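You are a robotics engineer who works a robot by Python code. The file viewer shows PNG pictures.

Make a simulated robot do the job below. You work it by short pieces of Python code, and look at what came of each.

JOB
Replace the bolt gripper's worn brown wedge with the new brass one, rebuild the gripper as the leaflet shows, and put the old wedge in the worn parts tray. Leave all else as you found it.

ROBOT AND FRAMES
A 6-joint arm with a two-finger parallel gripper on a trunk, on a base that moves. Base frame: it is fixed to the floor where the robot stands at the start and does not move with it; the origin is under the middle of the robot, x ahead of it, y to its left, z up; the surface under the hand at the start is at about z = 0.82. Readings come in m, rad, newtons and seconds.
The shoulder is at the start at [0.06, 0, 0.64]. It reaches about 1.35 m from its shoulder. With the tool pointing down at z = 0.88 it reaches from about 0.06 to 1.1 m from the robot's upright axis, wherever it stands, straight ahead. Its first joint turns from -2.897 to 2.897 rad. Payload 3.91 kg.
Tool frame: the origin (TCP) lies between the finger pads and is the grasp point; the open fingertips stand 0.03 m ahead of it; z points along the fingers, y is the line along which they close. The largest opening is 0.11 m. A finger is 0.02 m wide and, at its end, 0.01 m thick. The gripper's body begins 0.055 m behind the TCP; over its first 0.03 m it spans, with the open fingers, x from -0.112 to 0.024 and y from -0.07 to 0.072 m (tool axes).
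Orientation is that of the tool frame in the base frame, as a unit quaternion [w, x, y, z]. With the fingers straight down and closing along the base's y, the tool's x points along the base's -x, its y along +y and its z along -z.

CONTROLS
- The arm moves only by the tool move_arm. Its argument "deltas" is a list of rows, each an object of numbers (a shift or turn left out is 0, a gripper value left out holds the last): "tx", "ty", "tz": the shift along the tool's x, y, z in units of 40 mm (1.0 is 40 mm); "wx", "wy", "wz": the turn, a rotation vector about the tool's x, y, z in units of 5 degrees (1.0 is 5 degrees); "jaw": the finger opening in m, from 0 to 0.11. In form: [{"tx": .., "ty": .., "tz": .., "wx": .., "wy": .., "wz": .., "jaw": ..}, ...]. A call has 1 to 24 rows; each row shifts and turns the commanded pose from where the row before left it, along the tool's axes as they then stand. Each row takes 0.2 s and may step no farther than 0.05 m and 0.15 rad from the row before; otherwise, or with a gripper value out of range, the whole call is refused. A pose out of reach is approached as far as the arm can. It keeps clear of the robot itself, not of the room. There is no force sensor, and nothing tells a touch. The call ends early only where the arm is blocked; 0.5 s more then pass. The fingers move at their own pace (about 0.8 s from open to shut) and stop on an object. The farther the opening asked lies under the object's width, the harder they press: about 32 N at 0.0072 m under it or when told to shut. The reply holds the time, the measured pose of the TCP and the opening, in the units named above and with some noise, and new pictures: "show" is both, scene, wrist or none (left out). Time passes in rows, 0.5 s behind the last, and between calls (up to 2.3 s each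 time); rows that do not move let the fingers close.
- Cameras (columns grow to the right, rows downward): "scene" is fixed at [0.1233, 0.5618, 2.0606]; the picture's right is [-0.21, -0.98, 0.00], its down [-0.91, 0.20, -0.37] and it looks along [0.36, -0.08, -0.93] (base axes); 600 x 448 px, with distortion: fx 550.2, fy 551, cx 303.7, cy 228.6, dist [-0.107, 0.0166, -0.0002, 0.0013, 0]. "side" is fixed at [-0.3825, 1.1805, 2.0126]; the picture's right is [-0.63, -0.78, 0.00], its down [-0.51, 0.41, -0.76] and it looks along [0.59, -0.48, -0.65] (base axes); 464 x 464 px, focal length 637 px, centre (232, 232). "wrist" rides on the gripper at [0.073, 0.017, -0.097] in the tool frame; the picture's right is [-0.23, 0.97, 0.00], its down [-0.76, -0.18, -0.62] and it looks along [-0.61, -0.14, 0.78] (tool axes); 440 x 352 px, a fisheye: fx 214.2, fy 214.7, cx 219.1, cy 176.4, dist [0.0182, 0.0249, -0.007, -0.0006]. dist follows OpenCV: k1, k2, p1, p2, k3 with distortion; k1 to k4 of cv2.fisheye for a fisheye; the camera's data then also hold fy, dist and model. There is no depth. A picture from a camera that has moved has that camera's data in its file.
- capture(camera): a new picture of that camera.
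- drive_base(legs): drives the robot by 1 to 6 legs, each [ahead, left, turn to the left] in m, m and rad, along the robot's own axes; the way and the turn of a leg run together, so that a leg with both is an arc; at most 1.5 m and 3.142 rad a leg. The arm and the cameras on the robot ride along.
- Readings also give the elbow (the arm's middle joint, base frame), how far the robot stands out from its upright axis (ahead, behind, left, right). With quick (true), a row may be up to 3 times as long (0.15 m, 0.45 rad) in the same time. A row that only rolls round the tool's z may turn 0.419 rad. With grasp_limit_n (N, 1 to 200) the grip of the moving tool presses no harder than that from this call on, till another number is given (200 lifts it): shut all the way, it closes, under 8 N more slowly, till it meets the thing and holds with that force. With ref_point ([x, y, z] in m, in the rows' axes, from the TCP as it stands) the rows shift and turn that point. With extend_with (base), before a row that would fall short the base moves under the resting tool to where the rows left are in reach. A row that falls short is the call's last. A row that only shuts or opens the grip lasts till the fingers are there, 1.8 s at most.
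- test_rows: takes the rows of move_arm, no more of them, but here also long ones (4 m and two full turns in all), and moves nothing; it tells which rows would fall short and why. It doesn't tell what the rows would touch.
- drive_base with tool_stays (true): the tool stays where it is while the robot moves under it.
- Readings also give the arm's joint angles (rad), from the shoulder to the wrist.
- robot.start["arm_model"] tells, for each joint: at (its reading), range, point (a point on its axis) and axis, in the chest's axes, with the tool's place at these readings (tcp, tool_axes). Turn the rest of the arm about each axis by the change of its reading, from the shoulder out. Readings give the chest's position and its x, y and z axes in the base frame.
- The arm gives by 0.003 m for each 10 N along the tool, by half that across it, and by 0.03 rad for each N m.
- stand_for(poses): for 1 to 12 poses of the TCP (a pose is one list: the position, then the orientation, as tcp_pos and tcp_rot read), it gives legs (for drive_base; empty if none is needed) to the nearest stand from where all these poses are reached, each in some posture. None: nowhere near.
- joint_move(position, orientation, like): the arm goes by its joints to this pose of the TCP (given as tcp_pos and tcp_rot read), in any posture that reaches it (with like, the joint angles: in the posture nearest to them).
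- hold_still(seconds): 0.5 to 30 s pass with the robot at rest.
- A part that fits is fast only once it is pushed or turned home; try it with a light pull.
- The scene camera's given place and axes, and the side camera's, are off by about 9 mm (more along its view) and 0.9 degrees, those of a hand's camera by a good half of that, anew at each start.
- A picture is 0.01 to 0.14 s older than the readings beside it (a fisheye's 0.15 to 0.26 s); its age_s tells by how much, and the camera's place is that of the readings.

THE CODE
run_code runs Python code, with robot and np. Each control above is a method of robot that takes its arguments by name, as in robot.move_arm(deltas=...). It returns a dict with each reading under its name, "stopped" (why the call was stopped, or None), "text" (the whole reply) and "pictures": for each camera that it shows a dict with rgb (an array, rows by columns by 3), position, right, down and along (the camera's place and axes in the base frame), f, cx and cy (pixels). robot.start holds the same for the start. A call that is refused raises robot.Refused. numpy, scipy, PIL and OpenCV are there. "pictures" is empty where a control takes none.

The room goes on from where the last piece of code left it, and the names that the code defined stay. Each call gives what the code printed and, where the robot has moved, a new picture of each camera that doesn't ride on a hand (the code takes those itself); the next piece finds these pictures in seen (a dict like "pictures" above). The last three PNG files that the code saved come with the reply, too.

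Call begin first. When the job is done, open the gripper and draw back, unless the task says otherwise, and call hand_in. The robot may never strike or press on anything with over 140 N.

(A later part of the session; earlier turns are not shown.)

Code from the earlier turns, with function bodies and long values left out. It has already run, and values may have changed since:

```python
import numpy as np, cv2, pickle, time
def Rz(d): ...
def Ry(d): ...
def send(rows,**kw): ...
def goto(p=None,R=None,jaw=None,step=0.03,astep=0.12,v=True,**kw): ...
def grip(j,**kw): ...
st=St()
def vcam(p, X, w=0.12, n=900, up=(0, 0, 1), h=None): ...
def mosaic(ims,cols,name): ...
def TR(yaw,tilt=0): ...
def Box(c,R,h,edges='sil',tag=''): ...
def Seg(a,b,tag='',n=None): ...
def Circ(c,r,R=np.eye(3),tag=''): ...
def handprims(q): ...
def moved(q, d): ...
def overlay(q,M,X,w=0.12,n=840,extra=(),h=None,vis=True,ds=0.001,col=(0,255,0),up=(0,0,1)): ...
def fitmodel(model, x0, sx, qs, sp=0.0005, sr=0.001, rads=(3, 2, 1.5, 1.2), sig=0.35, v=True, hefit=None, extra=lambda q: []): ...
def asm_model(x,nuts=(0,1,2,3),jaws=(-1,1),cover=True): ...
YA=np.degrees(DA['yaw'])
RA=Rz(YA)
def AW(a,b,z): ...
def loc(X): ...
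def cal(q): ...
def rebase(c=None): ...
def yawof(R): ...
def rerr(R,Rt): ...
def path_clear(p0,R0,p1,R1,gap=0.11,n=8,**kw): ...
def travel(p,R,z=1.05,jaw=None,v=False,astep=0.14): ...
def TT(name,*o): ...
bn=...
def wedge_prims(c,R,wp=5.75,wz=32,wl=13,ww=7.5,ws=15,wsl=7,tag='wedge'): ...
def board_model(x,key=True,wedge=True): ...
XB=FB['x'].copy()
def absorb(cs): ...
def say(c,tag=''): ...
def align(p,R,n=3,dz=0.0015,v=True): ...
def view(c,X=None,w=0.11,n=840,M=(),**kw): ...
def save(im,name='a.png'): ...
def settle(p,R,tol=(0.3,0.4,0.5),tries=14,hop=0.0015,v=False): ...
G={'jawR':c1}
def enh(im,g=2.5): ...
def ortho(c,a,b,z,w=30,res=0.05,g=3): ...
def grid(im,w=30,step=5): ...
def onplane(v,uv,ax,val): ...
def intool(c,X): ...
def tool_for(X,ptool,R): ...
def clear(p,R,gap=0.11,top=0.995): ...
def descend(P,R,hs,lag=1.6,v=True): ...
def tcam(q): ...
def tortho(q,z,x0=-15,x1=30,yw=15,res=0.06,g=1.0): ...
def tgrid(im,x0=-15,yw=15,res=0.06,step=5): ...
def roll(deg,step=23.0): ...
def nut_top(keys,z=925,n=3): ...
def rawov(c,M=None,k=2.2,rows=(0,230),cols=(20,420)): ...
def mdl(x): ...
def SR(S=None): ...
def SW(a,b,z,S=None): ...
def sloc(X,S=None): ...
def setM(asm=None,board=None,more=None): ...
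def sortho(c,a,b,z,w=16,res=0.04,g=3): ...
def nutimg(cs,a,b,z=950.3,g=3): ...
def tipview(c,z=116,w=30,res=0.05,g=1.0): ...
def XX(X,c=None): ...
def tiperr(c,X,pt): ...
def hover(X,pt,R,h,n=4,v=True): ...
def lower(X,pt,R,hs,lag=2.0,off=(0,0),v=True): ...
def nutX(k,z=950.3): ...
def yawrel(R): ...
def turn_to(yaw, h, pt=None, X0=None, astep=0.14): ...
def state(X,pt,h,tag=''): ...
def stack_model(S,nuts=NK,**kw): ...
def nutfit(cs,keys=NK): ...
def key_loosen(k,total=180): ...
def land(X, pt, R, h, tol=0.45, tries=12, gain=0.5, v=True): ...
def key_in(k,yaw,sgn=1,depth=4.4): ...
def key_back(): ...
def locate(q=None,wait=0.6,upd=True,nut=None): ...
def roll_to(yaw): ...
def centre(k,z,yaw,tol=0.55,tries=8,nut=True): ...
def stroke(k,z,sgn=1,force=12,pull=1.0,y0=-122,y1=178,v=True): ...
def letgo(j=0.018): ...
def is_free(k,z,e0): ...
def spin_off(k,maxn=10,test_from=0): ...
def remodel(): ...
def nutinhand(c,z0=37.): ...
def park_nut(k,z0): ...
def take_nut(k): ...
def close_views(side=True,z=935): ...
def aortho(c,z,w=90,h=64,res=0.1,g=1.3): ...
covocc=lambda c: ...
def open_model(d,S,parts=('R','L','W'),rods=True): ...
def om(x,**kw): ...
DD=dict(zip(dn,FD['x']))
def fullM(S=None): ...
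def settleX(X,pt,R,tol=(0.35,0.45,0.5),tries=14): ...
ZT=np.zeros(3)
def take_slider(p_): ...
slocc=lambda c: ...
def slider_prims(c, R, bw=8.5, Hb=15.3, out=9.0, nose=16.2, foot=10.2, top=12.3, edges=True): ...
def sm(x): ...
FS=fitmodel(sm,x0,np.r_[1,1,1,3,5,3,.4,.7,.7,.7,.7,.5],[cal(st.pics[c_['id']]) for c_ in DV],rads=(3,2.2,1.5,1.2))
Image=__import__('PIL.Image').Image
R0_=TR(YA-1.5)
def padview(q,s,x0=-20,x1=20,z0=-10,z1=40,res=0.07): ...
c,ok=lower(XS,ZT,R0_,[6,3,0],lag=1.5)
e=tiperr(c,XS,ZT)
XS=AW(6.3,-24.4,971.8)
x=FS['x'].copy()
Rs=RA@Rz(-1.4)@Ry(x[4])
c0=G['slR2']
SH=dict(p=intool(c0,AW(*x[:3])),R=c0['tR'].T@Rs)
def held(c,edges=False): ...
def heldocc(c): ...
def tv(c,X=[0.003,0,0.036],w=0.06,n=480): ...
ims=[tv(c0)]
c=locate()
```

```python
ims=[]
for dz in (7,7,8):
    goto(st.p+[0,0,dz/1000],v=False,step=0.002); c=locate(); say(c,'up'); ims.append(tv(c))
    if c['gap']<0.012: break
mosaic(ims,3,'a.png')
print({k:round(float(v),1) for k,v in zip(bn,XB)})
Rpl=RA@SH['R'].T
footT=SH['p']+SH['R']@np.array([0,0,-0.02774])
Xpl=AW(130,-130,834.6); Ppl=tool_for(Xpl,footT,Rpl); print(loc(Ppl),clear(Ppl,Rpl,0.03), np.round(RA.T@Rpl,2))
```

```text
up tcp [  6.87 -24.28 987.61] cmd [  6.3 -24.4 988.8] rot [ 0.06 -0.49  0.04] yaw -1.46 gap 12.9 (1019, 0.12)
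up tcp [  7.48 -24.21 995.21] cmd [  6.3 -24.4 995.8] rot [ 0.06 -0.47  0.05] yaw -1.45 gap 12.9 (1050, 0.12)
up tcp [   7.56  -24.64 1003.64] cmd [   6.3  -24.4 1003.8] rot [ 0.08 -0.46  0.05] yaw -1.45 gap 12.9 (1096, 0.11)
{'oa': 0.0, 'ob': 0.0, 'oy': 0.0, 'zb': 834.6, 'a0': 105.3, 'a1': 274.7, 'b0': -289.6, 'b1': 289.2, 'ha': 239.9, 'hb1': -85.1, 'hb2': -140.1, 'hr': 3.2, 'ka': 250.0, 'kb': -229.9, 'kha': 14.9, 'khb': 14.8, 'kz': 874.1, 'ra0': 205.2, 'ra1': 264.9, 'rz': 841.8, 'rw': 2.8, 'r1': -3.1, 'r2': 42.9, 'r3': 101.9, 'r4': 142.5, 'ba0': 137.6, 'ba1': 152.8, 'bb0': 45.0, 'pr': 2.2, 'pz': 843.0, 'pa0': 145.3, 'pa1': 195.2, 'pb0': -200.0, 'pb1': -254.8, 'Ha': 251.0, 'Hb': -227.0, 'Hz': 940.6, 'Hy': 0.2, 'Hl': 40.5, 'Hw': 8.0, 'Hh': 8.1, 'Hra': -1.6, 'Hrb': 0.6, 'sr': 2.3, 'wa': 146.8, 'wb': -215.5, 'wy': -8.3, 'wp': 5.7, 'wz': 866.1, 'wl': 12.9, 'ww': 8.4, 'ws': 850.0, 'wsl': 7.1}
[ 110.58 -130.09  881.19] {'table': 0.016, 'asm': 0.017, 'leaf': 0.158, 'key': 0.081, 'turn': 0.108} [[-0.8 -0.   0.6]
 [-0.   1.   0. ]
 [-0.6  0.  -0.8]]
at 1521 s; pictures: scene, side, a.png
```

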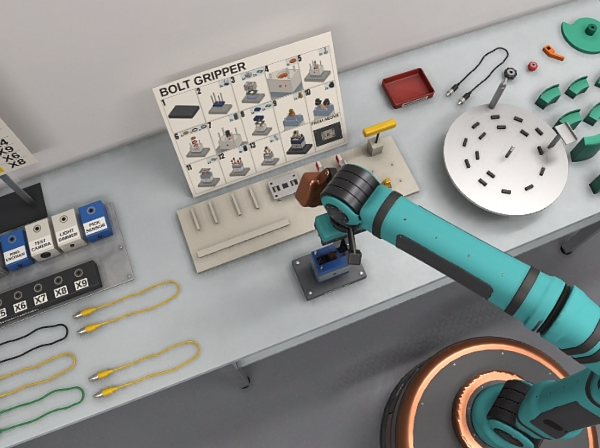

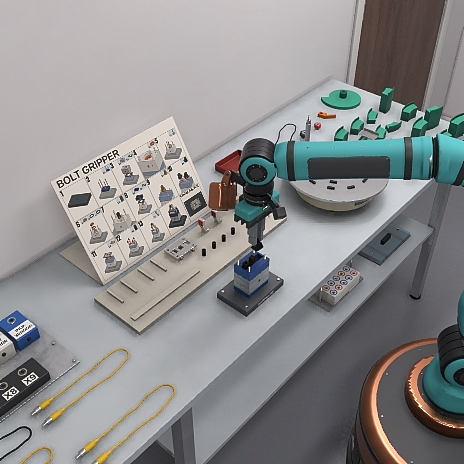

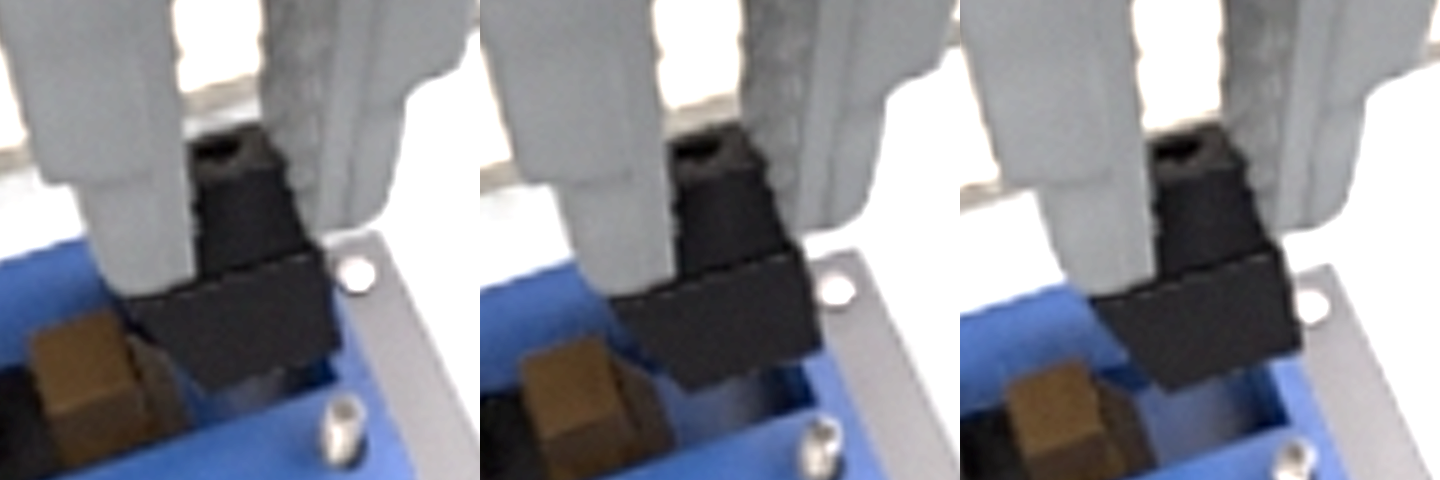

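```python
Xpl=AW(130,-135,834.6); Ppl=tool_for(Xpl,footT,Rpl)
P1=AW(125,-135,1004); P2=Ppl+[0,0,0.05]
print(path_clear(P1,st.R,P2,Rpl,0.02))
goto(P1,st.R,v=False,step=0.012); print(st.last['finger_gap'])
goto(P2,Rpl,v=False,step=0.008,astep=0.06); c=locate(); say(c); absorb([c]); ims=[tv(c)]
goto(Ppl+[0,0,0.012],Rpl,v=False,step=0.006); c=locate(); say(c); ims.append(tv(c)); print(c['fit'])
mosaic(ims+[overlay(c,held(c,True),c['tp']+c['tR']@[0.003,0,0.036],w=0.06,n=480)],3,'a.png')
Image.fromarray(c['rgb']).resize((880,704),Image.BICUBIC).save('b.png')
```

```text
{'table': 0.066, 'asm': 0.038, 'leaf': 0.128, 'key': 0.107, 'turn': 0.115}
0.0129
 tcp [ 111.71 -135.15  930.63] cmd [ 110.58 -135.09  931.19] rot [ 0.11 -0.01 -0.22] yaw -0.26 gap 12.9 (750, 0.1)
 tcp [ 110.62 -134.92  892.06] cmd [ 110.58 -135.09  893.19] rot [ 0.08  0.02 -0.23] yaw -0.25 gap 12.9 (626, 0.11)
(626, 0.11, array([-0.65, -0.12,  0.3 ]), array([0.1 , 0.13, 0.08]))
at 1530 s; pictures: scene, side, a.png, b.png
```

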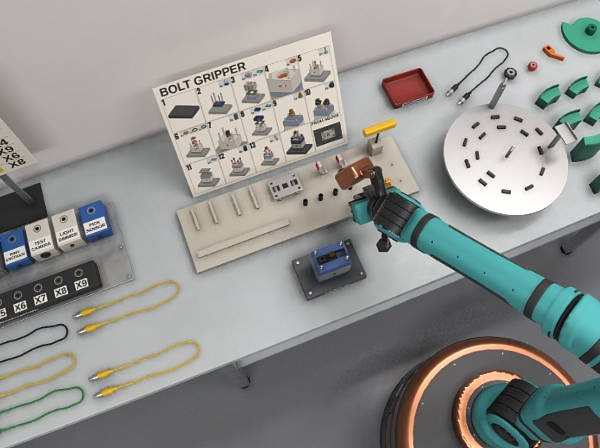

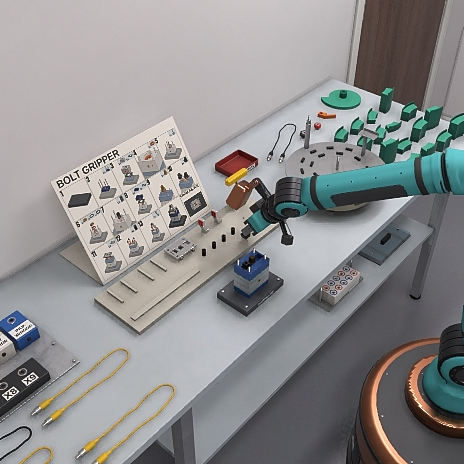

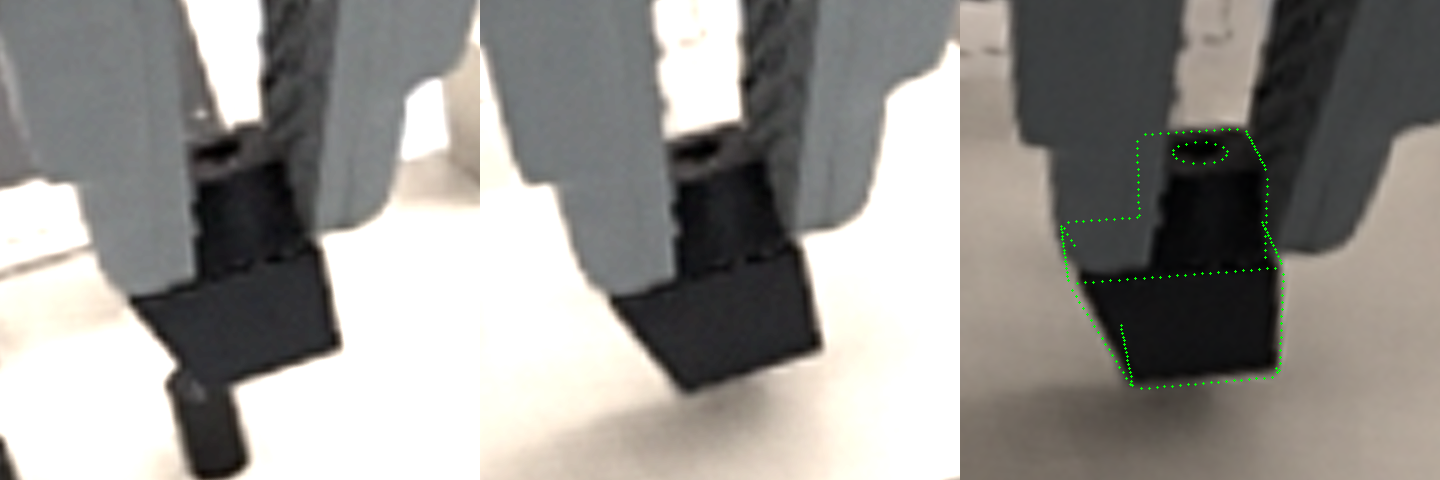

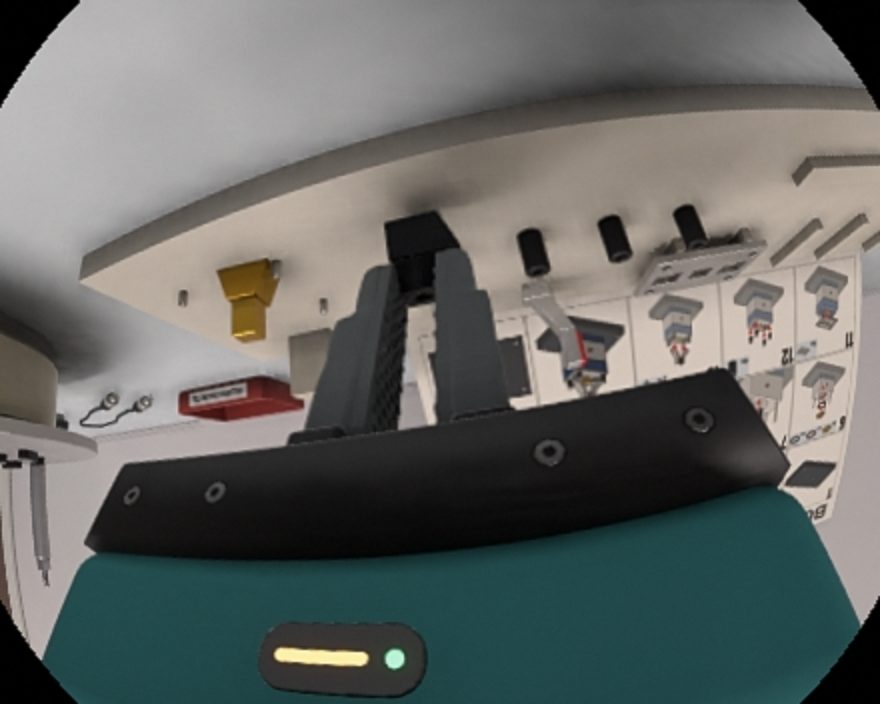

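```python
absorb([c]); st.X0=Xpl
c,ok=lower(Xpl,footT,Rpl,[5,2,0.5,-1,-2.5],lag=1.2); print(ok)
ims=[tv(c)]
mosaic(ims,1,'a.png')
```

```text
h 5 tip [-1.07 -0.57  5.44] lag 0.4 rot [0.05 0.22 0.25] gap 12.9 S [-0.35 -0.88 -0.22]
h 2 tip [-0.52 -1.15  3.02] lag 1.0 rot [0.07 0.12 0.3 ] gap 12.9 S [-0.35 -0.88 -0.22]
h 0.5 tip [-0.91 -0.99  1.49] lag 1.0 rot [0.06 0.16 0.26] gap 12.9 S [-0.35 -0.88 -0.22]
h -1 tip [-0.4  -1.15 -0.14] lag 0.9 rot [0.09 0.04 0.27] gap 12.9 S [-0.35 -0.88 -0.22]
h -2.5 tip [-0.59 -0.92 -0.08] lag 2.4 rot [-0.01 -0.19  0.24] gap 12.9 S [-0.35 -0.88 -0.22]
False
at 1536 s; pictures: scene, side, a.png
```

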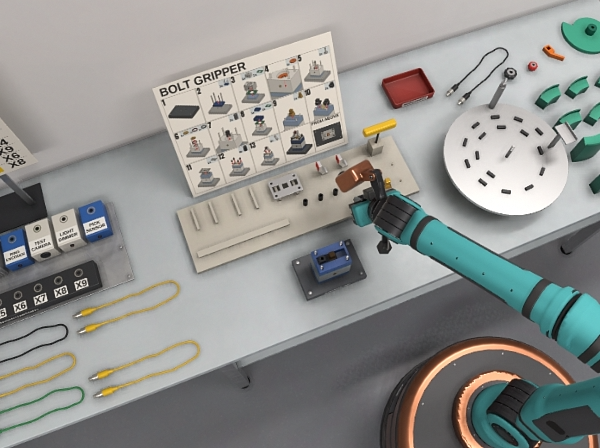

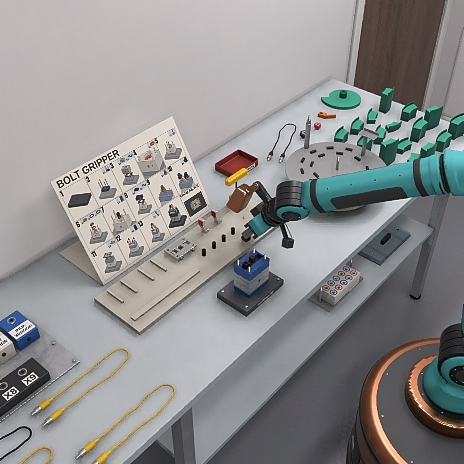

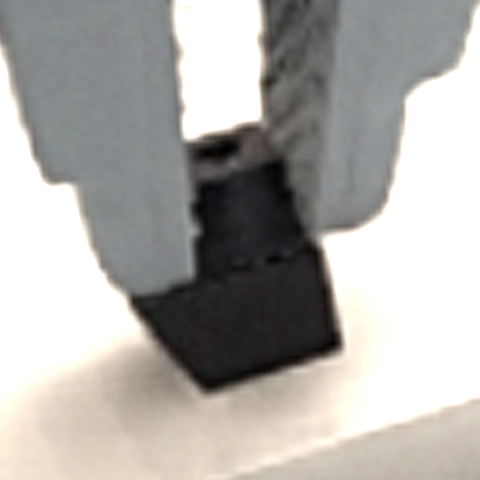

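```python
goto(st.p+[0,0,0.0015],v=False,step=0.001); c=locate(); say(c)
letgo(0.024); c=locate(); say(c); ims=[tv(c)]; VS=[]
st.extra=lambda c:[Box(AW(129.5,-132,848),RA,[0.011,0.016,0.016],None)]
goto(st.p+[0,0,0.008],v=False,step=0.003); goto(st.p+[0,0,0.012],v=False,step=0.006); grip(0.09,grasp_limit_n=200,v=False) if 0 else send([{'jaw':0.09}],grasp_limit_n=200)
c=locate(); VS.append(c); ims.append(enh(view(c,X=AW(130,-133,848),w=0.06,n=480),1.8))
goto(st.p+[0,0,0.07],v=False)
for yaw,tilt,p_ in ((45,15,(130,-150,905)),(90,0,(130,-150,895)),(90,0,(140,-215,915))):
    R=TR(YA+yaw,tilt); print(clear(AW(*p_),R,0.09))
mosaic(ims,2,'a.png')
```

```text
tcp [ 110.38 -136.35  881.42] cmd [ 110.58 -135.09  880.19] rot [-0.03 -0.08  0.27] yaw 0.34 gap 12.9 (635, 0.12)
 tcp [ 110.04 -136.32  881.11] cmd [ 110.58 -135.09  880.19] rot [-0.08 -0.02  0.27] yaw 0.38 gap 23.8 (600, 0.13)
{'table': 0.038, 'asm': 0.076, 'leaf': 0.121, 'key': 0.054, 'turn': 0.096}
{'table': 0.03, 'asm': 0.019, 'leaf': 0.112, 'key': 0.038, 'turn': 0.099}
{'table': 0.05, 'asm': 0.045, 'leaf': 0.114, 'key': 0.033, 'turn': 0.086}
at 1543 s; pictures: scene, side, a.png
```

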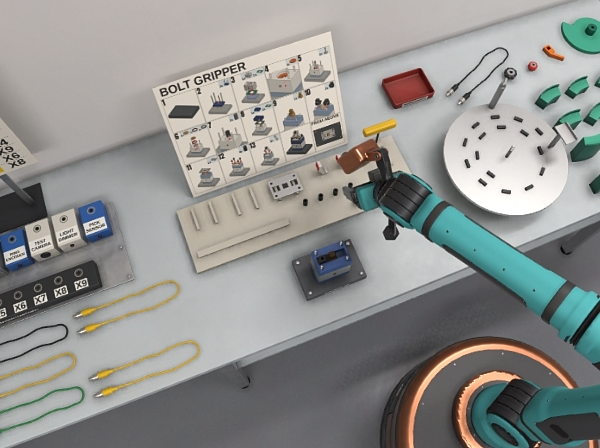

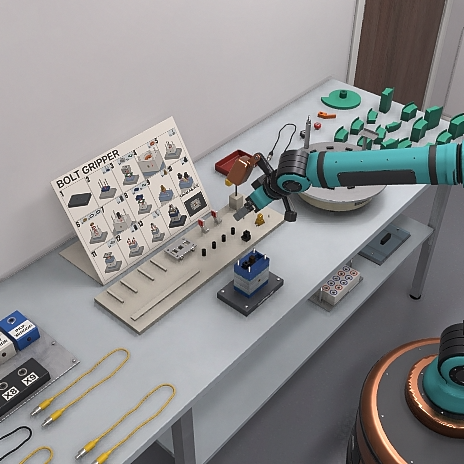

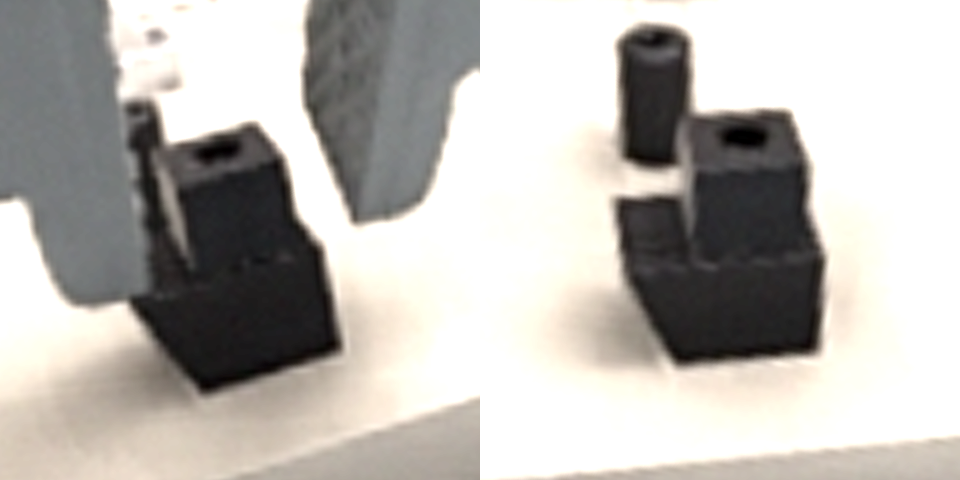

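```python
for yaw,tilt,p_ in ((0,30,(115,-215,905)),(45,15,(135,-210,910)),(90,0,(140,-210,915)),(90,0,(130,-150,900)),(90,0,(130,-115,905))):
    R=TR(YA+yaw,tilt); print(clear(AW(*p_),R,0.09))
    travel(AW(*p_),R,z=0.94); VS.append(locate()); say(VS[-1])
goto(st.p+[0,0,0.03],v=False)
mosaic([enh(view(c,X=AW(146.8,-215.5,850),w=0.06,n=480),1.2) for c in VS[:4]]+[enh(view(c,X=AW(130,-133,848),w=0.06,n=480),1.8) for c in VS[4:]],3,'a.png')
```

```text
{'table': 0.039, 'asm': 0.106, 'leaf': 0.161, 'key': 0.074, 'turn': 0.04}
 tcp [ 114.57 -217.23  907.22] cmd [ 115. -215.  905.] rot [-0.2  -0.13  0.14] yaw 0.26 gap 89.5 (592, 0.11)
{'table': 0.043, 'asm': 0.116, 'leaf': 0.128, 'key': 0.05, 'turn': 0.058}
 tcp [ 134.61 -211.15  910.23] cmd [ 135. -210.  910.] rot [ 0.15 -0.16  0.21] yaw 45.21 gap 89.5 (427, 0.09)
{'table': 0.05, 'asm': 0.042, 'leaf': 0.113, 'key': 0.033, 'turn': 0.087}
 tcp [ 141.47 -212.16  916.61] cmd [ 140. -210.  915.] rot [-0.06 -0.15  0.24] yaw 90.24 gap 89.5 (430, 0.09)
{'table': 0.035, 'asm': 0.019, 'leaf': 0.114, 'key': 0.039, 'turn': 0.102}
 tcp [ 129.34 -150.55  901.52] cmd [ 130. -150.  900.] rot [-0.05 -0.18  0.23] yaw 90.23 gap 89.5 (338, 0.12)
{'table': 0.04, 'asm': 0.019, 'leaf': 0.116, 'key': 0.059, 'turn': 0.132}
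 tcp [ 128.4  -117.46  905.32] cmd [ 130. -115.  905.] rot [-0.05 -0.14  0.22] yaw 90.22 gap 89.5 (288, 0.1)
at 1556 s; pictures: scene, side, a.png
```

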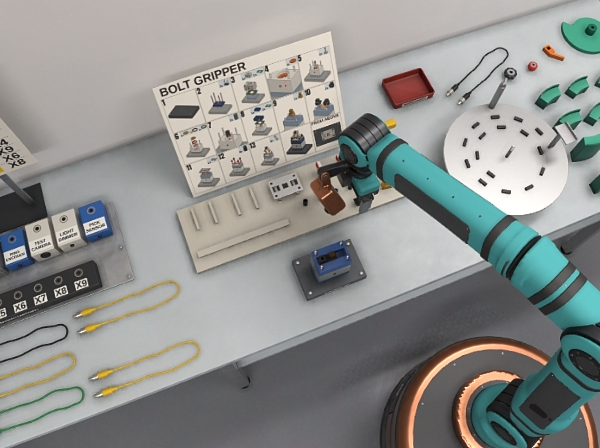

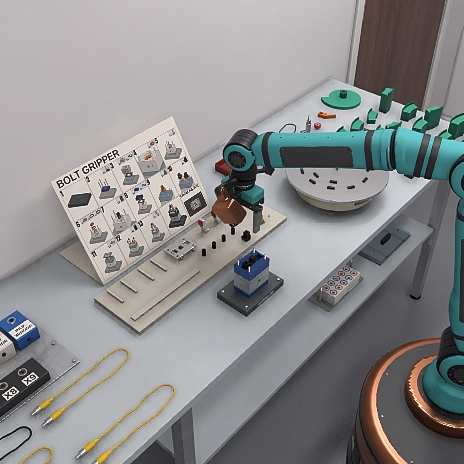

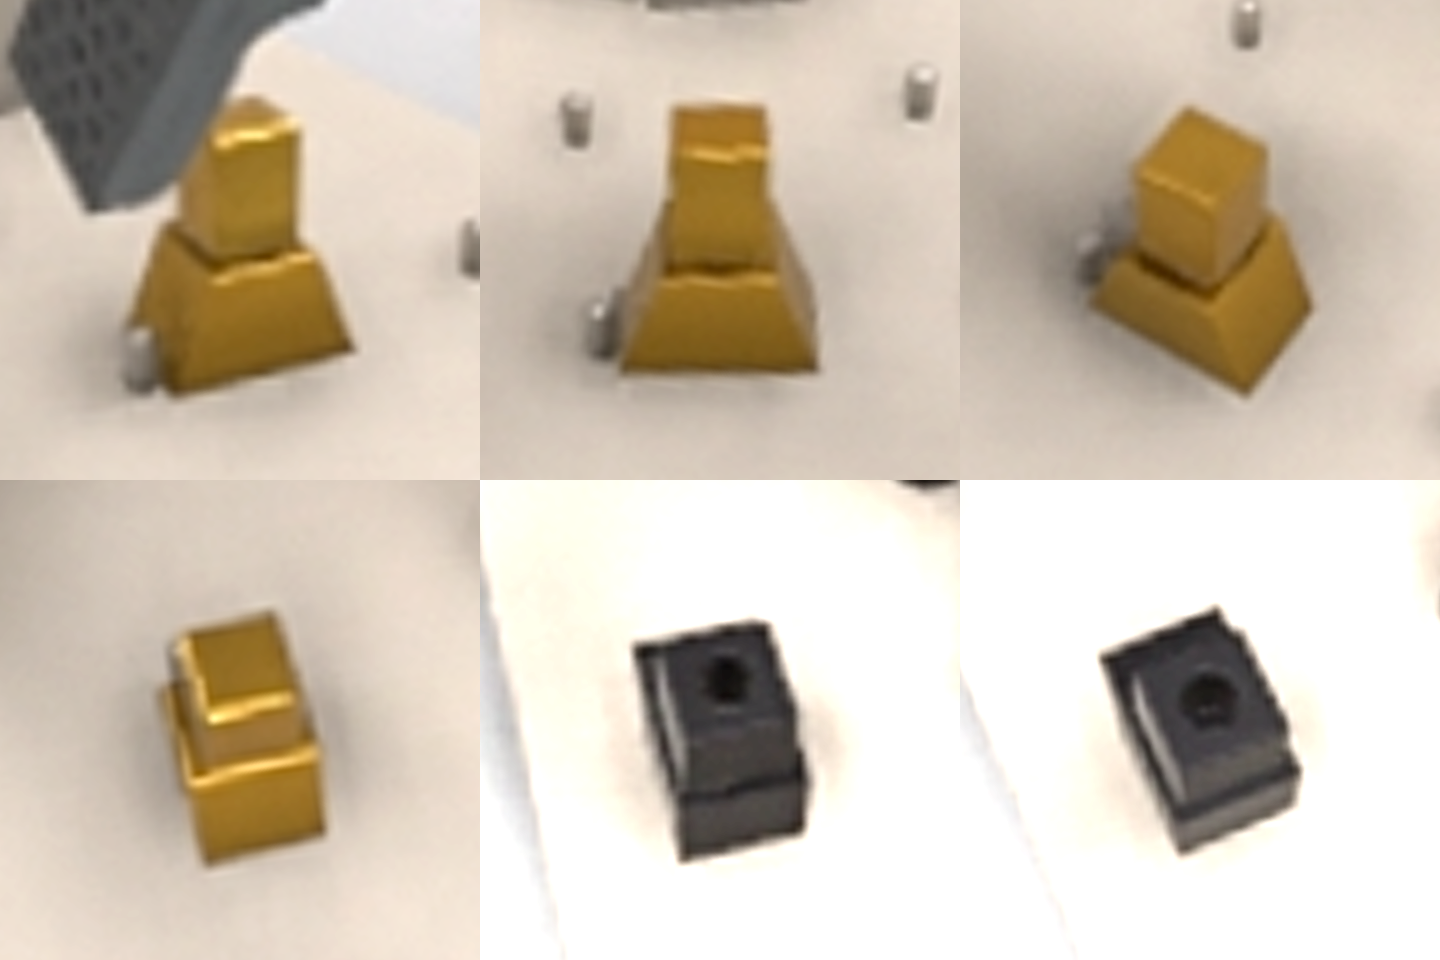

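```python
def slprims(c,R,d,edges=True):
    bw,Hb,out,nose,foot,top,ba,bb=d
    Wp=lambda a,b,z:c+R@np.array([a,b,z])/1000
    M=[Box(Wp(0,0,-top/2),R,np.array([ba,bb,top/2])/1000,'nobot' if edges else None,'hull'),Box(Wp(0,(foot-out)/2,-top-Hb/2),R,np.array([bw-.2,(foot+out)/2-.2,Hb/2-.1])/1000,None,'hull'),
       Box(Wp(0,(foot+nose)/2-1.5,-top-2),R,np.array([bw-.2,(nose-foot)/2,1.9])/1000,None,'hull')]
    if edges:
        M.append(Circ(Wp(0,0,0),0.0032,R))
        pts=[(-out,-top),(nose,-top),(foot,-top-Hb),(-out,-top-Hb)]
        for s in(-1,1):
            for i in range(4): M.append(Seg(Wp(s*bw,*pts[i]),Wp(s*bw,*pts[(i+1)%4]),'body'))
        for p_ in pts: M.append(Seg(Wp(-bw,*p_),Wp(bw,*p_),'body'))
    return M
st.extra=lambda c:[]
base=fullM()
def m(x): return slprims(AW(x[0],x[1],834.6+x[4]+x[8]),RA@Rz(x[2]),x[3:])+base
x0=np.array([129.5,-136,0.3,8.2,15.5,8.8,15.5,9.5,12.1,6.7,6.7])
qs=[VS[0],VS[2],VS[3],VS[4],VS[5],cal(st.pics[VS[0]['id']-1])]
f=fitmodel(m,x0,np.array([2,2,3,1,1,1,1.5,1,1,1,1.]),qs,rads=(4,3,2,1.5,1.2))
print(np.round(f['x'],2)); FR_=f
mosaic([overlay(c,m(f['x'])[:16],AW(130,-133,848),w=0.05,n=480) for c in f['cams']],3,'a.png')
```

```text
n 3201 mad px 0.11
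[ 130.02 -135.71   -0.53    8.31   15.28    9.06   15.29    9.44   12.46    6.9     7.01]
at 1556 s; pictures: a.png
```

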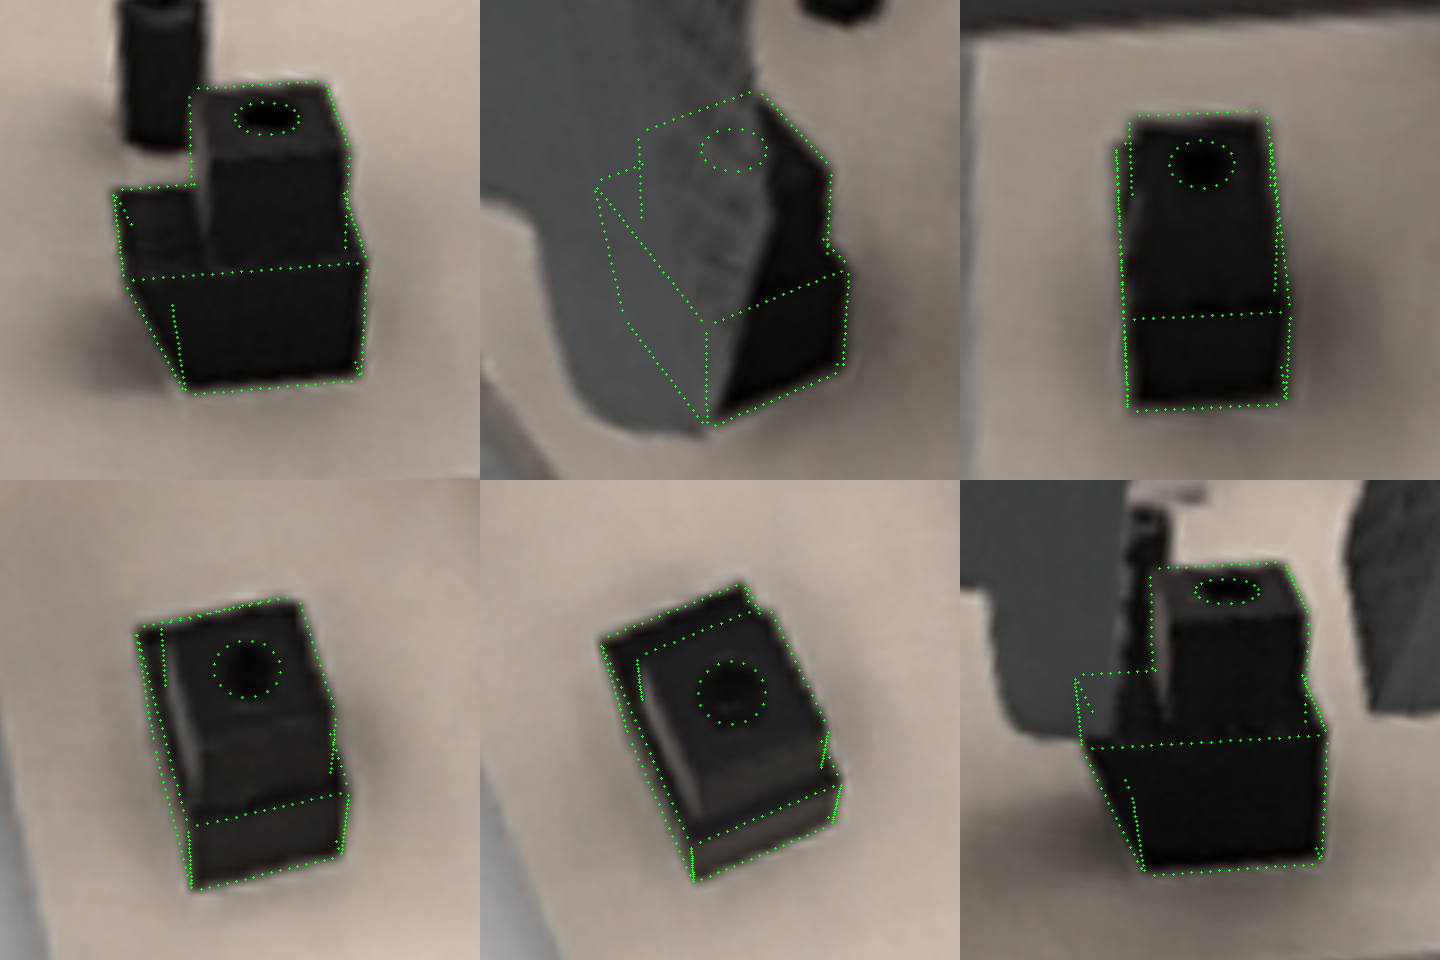

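```python
SLD=FR_['x'][3:].copy(); st.sl={'R':np.array(FR_['x'][:3])}
SH_=SLD[1]+SLD[5]
def slboard(k,edges=True): x=st.sl[k]; return slprims(AW(x[0],x[1],834.6+SH_),RA@Rz(x[2]),SLD,edges)
st.loose={} if not hasattr(st,'loose') else st.loose
print(st.loose, SH_)
# grip point: boss-top centre in tool frame
SP=np.array([0.0070,0,0.0198])
x=st.sl['R']; Rg=TR(YA+x[2]+90); Xg=AW(x[0],x[1],834.6+SH_)
print(clear(tool_for(Xg,SP,Rg),Rg,0.022), loc(tool_for(Xg,SP,Rg)))
st.extra=lambda c:slboard('R',False)
travel(tool_for(Xg,SP,Rg)+[0,0,0.03],Rg,z=0.92,jaw=0.021); send([{'jaw':0.021}])
c=hover(Xg,SP,Rg,16,2); land(Xg,SP,Rg,14,tol=0.7); c,ok=lower(Xg,SP,Rg,[7,2],lag=1.8); c=settleX(Xg,SP,Rg,tol=(0.5,0.5,0.6))
save(tv(c,X=[0.006,0,0.032],n=700),'a.png')
```

```text
{'cover': {'t': 'box', 'c': array([0.7095, 0.4702, 0.8443]), 'R': array([[ 0.9865, -0.1639,  0.    ],
       [ 0.1639,  0.9865,  0.    ],
       [ 0.    ,  0.    ,  1.    ]]), 'h': array([0.027, 0.039, 0.003]), 'edges': None, 'tag': ''}} 27.739597563329724
{'table': 0.017, 'asm': 0.02, 'leaf': 0.128, 'key': 0.048, 'turn': 0.109} [ 130.09 -128.72  882.14]
hover mean [ 0.79 -1.12  1.23] sd [0.34 0.09 0.05] rot [-0.18 -0.05  0.24] 286 [0.08 0.09 0.13] S [-0.35 -0.88 -0.22]
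land(3) [0.36 0.16 0.59]
h 7 tip [ 0.41 -0.06  8.06] lag 1.1 rot [-0.15 -0.01  0.24] gap 21.5 S [-0.35 -0.88 -0.22]
h 2 tip [ 0.13 -0.52  2.85] lag 0.9 rot [-0.24 -0.04  0.12] gap 21.5 S [-0.35 -0.88 -0.22]
settle(7) [ 0.41  0.39 -0.29] rot [-0.3  -0.04  0.17] S [-0.35 -0.88 -0.22]
at 1577 s; pictures: scene, side, a.png
```

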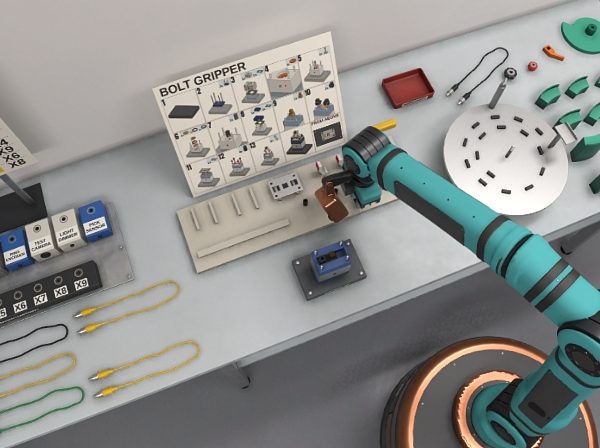

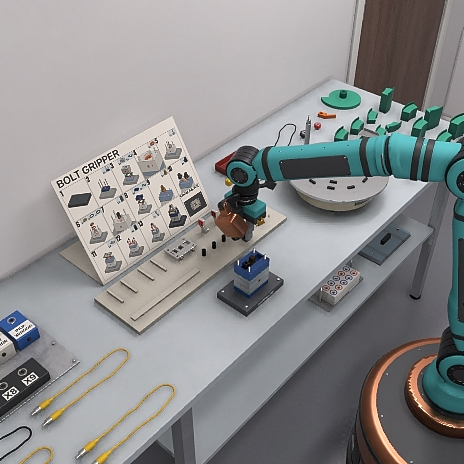

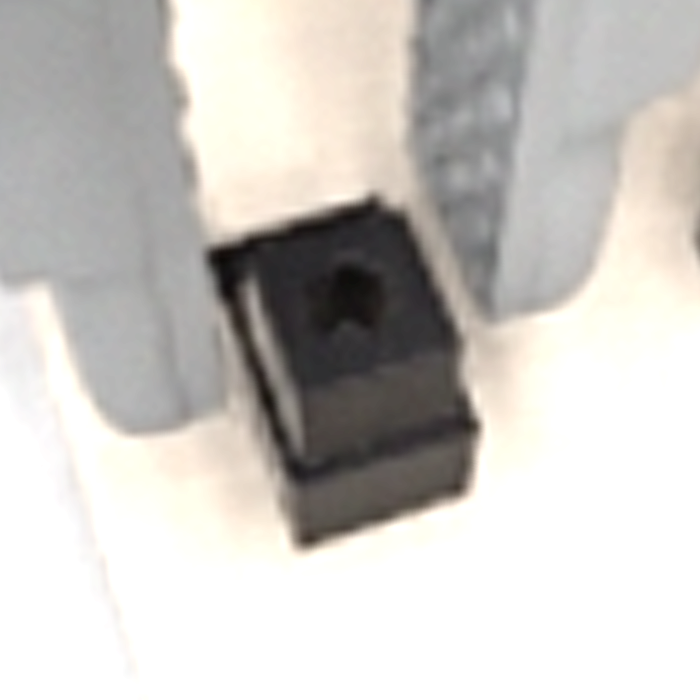

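```python
grip(0.0,grasp_limit_n=30); c=locate(); say(c,'closed'); G['slTest']=c
SH=dict(p=intool(c,Xg),R=c['tR'].T@(RA@Rz(x[2]))); print(SH['p']*1000); SH['p'][1]=0
st.extra=heldocc; T=lambda c:tv(c,X=[0.006,0,0.032]); ims=[T(c)]
P0=st.p.copy()
goto(P0+[0,0,0.003],v=False,step=0.001); c=locate(); say(c,'up'); ims.append(T(c))
if c['gap']>0.012:
    robot.hold_still(seconds=8); c=locate(); say(c,'wait'); ims.append(T(c))
if c['gap']>0.012:
    for d in ((0,10,3),(0,-10,3),(-6,0,3),(0,0,8),(0,0,3),(0,0,8),(0,0,3)):
        goto(P0+RA@np.array(d)/1000,v=False,step=0.005)
    c=locate(); say(c,'moved'); ims.append(T(c))
mosaic(ims,2,'a.png')
```

```text
grip cmd [0.6305 0.3064 0.882 ] err mm [-0.5   2.65 -1.02] deg [-0.16 -0.01  0.18] gap 0.0134 t 1577.6
closed tcp [ 131.09 -128.55  882.35] cmd [ 130.25 -128.56  882.02] rot [-0.22  0.01  0.2 ] yaw 89.67 gap 13.4 (230, 0.1)
[ 7.0972  1.0263 20.0387]
up tcp [ 131.34 -128.73  884.75] cmd [ 130.25 -128.56  885.02] rot [-0.27 -0.02  0.23] yaw 89.69 gap 13.4 (238, 0.12)
wait tcp [ 131.34 -128.74  884.74] cmd [ 130.25 -128.56  885.02] rot [-0.27 -0.02  0.23] yaw 89.69 gap 13.4 (236, 0.12)
moved tcp [ 131.16 -130.02  885.4 ] cmd [ 130.25 -128.56  885.02] rot [-0.16  0.09  0.24] yaw 89.71 gap 13.4 (250, 0.11)
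at 1594 s; pictures: scene, side, a.png
```

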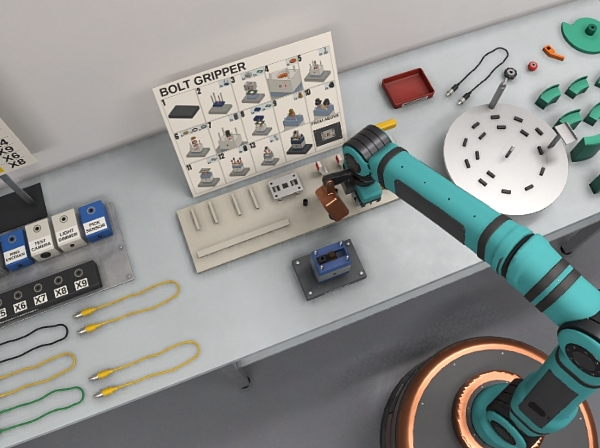

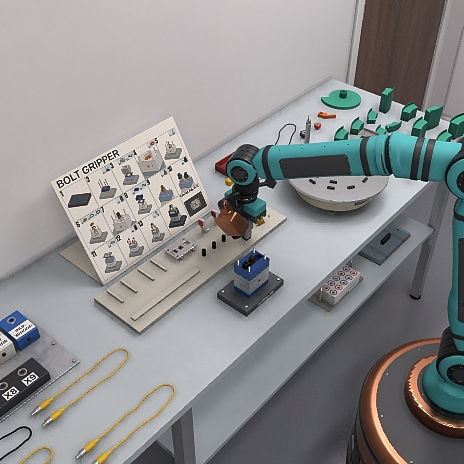

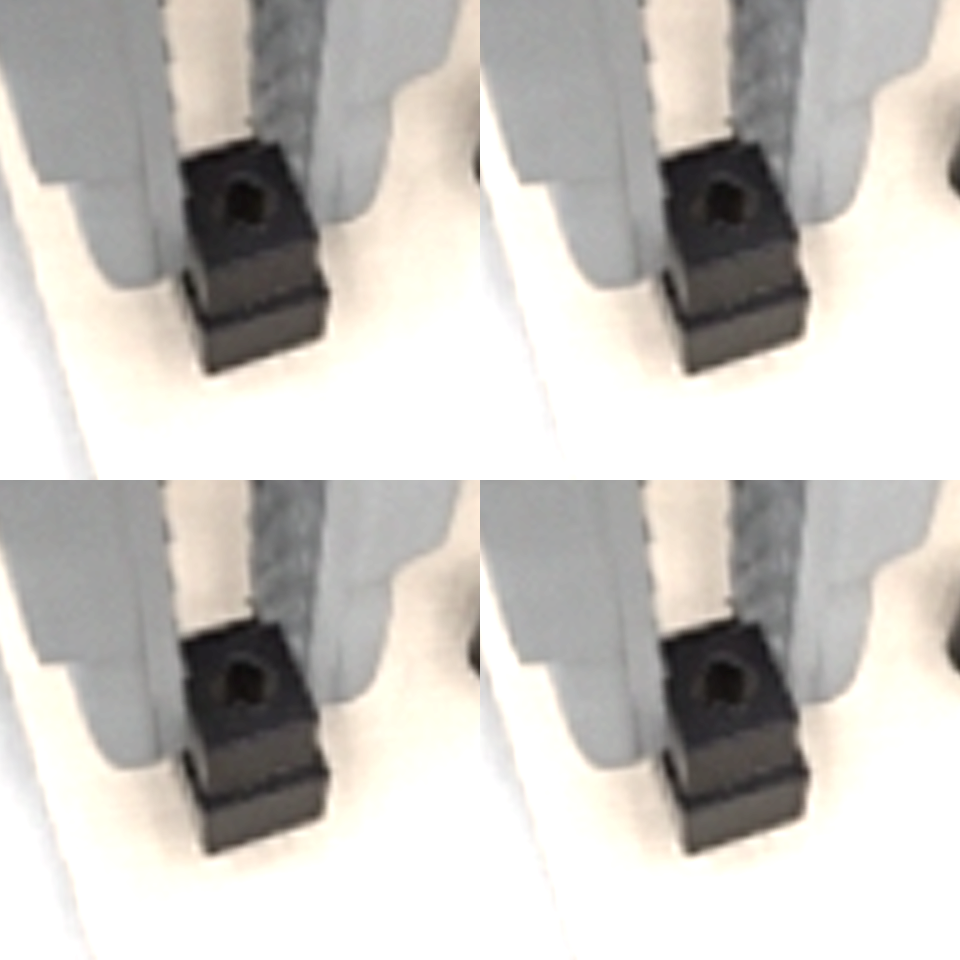

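```python
def footpt(): return SH['p']+SH['R']@np.array([0,0,-SH_/1000])
def set_down(X,pt,R,hs=(5,2,0.5,-0.7,-1.8,-3),lag=1.3):
    st.X0=X; e0=None
    for h in hs:
        goto(tool_for(X,pt,R)+[0,0,h/1000],R,v=False,step=0.002); c=locate(); e=tiperr(c,X,pt)
        print('h',h,'tip',np.round(e,2),'gap %.1f'%(c['gap']*1000))
        if e[2]<0.35 and h<1: break
        if h<0 and e[2]-h>lag+1: break
    if e[2]-h>1.0: goto(st.p+[0,0,(e[2]-h-0.5)/1000],v=False,step=0.002); c=locate()
    return c
c=set_down(AW(130,-135,834.6),footpt(),Rg,hs=(1.5,0.3,-0.7,-1.8))
P=c['tp']+c['tR']@SH['p']; st.sl['R']=np.array([*loc(P)[:2],yawrel(c['tR'])-90]); print(st.sl)
letgo(0.021); st.extra=lambda c:[]; st.loose['slR']=Box(AW(st.sl['R'][0],st.sl['R'][1]+3,848.5),RA,[0.0095,0.0135,0.015],None); remodel()
goto(st.p+[0,0,0.02],v=False,step=0.005); c=locate(); im0=overlay(c,slboard('R'),AW(130,-133,848),w=0.06,n=600)
XL=lambda S:SW(DD['Lsa']+0.2,DD['Lsb'],938.75,S); SPL=np.array([0.0070,0,0.0198]); RL=TR(YA+st.S[2]-90)
print(loc(tool_for(XL(st.S),SPL,RL)))
travel(tool_for(XL(st.S),SPL,RL)+[0,0,0.03],RL,z=1.01,jaw=0.019); send([{'jaw':0.019}])
c=hover(XL,SPL,RL,18,2); land(XL,SPL,RL,15,tol=0.6); c=st.c
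mosaic([im0,overlay(c,open_model(DD,st.S,st.parts),AW(0,15,935),w=0.07,n=600)],2,'a.png')
```

```text
h 1.5 tip [ 0.86 -1.86  1.16] gap 13.4
h 0.3 tip [ 0.52 -1.76  0.69] gap 13.4
h -0.7 tip [ 0.24 -1.61 -0.08] gap 13.4
{'R': array([ 130.23  , -136.61  ,   -0.3584])}
[ -0.52  14.69 958.55]
hover mean [ 0.25  0.4  -0.78] sd [0.12 0.33 0.1 ] rot [-0.08  0.22 -0.16] 567 [0.07 0.13 0.14] S [-0.58 -1.26 -0.5 ]
land(1) [-0.06  0.36  0.34]
at 1612 s; pictures: scene, side, a.png
```

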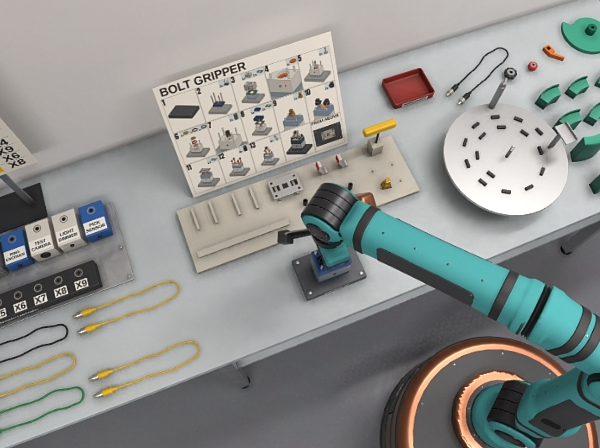

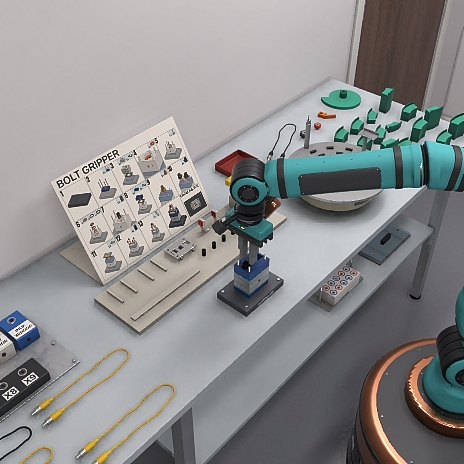

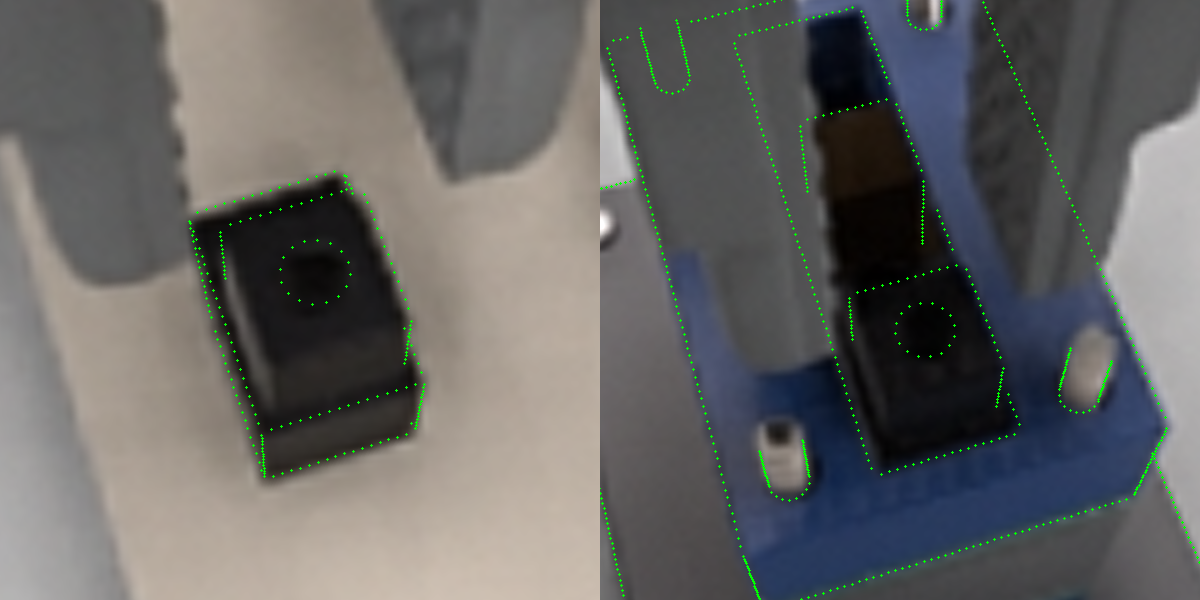

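```python
SPL=np.array([0.0065,0,0.0198])
c,ok=lower(XL,SPL,RL,[10,6,2],lag=1.7); assert ok
c=settleX(XL,SPL,RL); ims=[T(c)]
grip(0.0,grasp_limit_n=30); c=locate(); say(c,'closed'); G['slL']=c; ims.append(T(c))
SH=dict(p=intool(c,XL(c['S'])),R=c['tR'].T@(SR()@Rz(180))); print(SH['p']*1000); SH['p'][1]=0; SHL=dict(SH)
st.parts.remove('L'); remodel(); st.extra=heldocc
for dz in (2,4,6,6):
    goto(st.p+[0,0,dz/1000],v=False,step=0.002); c=locate(); say(c,'up'); ims.append(T(c))
    if (st.p-c['tp'])[2]>0.0022 or c['gap']<0.012: print('STOP'); break
mosaic(ims,3,'a.png')
```

```text
h 10 tip [ 0.86 -0.41  9.59] lag -0.4 rot [-0.03  0.17 -0.19] gap 19.0 S [-0.72 -1.34 -0.42]
h 6 tip [0.4  0.01 5.71] lag -0.3 rot [ 0.01  0.15 -0.18] gap 19.0 S [-0.71 -1.32 -0.43]
h 2 tip [-0.45 -0.75  1.55] lag -0.5 rot [ 0.06  0.16 -0.19] gap 19.0 S [-0.65 -1.22 -0.41]
settle(2) [-0.05  0.26  0.11] rot [ 0.04  0.22 -0.22] S [-0.59 -1.21 -0.35]
grip cmd [0.4777 0.4265 0.9586] err mm [-0.64 -0.74 -0.09] deg [-0.1   0.24 -0.04] gap 0.0134 t 1619.7
closed tcp [ -0.86  15.34 959.13] cmd [ -0.76  14.95 958.59] rot [-0.03  0.29 -0.2 ] yaw -90.42 gap 13.4 (513, 0.17)
[ 5.9556  0.2331 20.3795]
up tcp [ -0.36  15.43 960.96] cmd [ -0.76  14.95 960.59] rot [-0.07  0.26 -0.19] yaw -90.41 gap 13.4 (500, 0.17)
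up tcp [ -0.9   15.73 964.12] cmd [ -0.76  14.95 964.59] rot [ 0.07  0.22 -0.19] yaw -90.41 gap 13.4 (512, 0.18)
up tcp [ -0.15  15.75 970.2 ] cmd [ -0.76  14.95 970.59] rot [-0.02  0.26 -0.17] yaw -90.39 gap 13.4 (513, 0.18)
up tcp [ -0.08  15.52 975.99] cmd [ -0.76  14.95 976.59] rot [-0.05  0.24 -0.1 ] yaw -90.32 gap 13.4 (519, 0.16)
at 1626 s; pictures: scene, side, a.png
```

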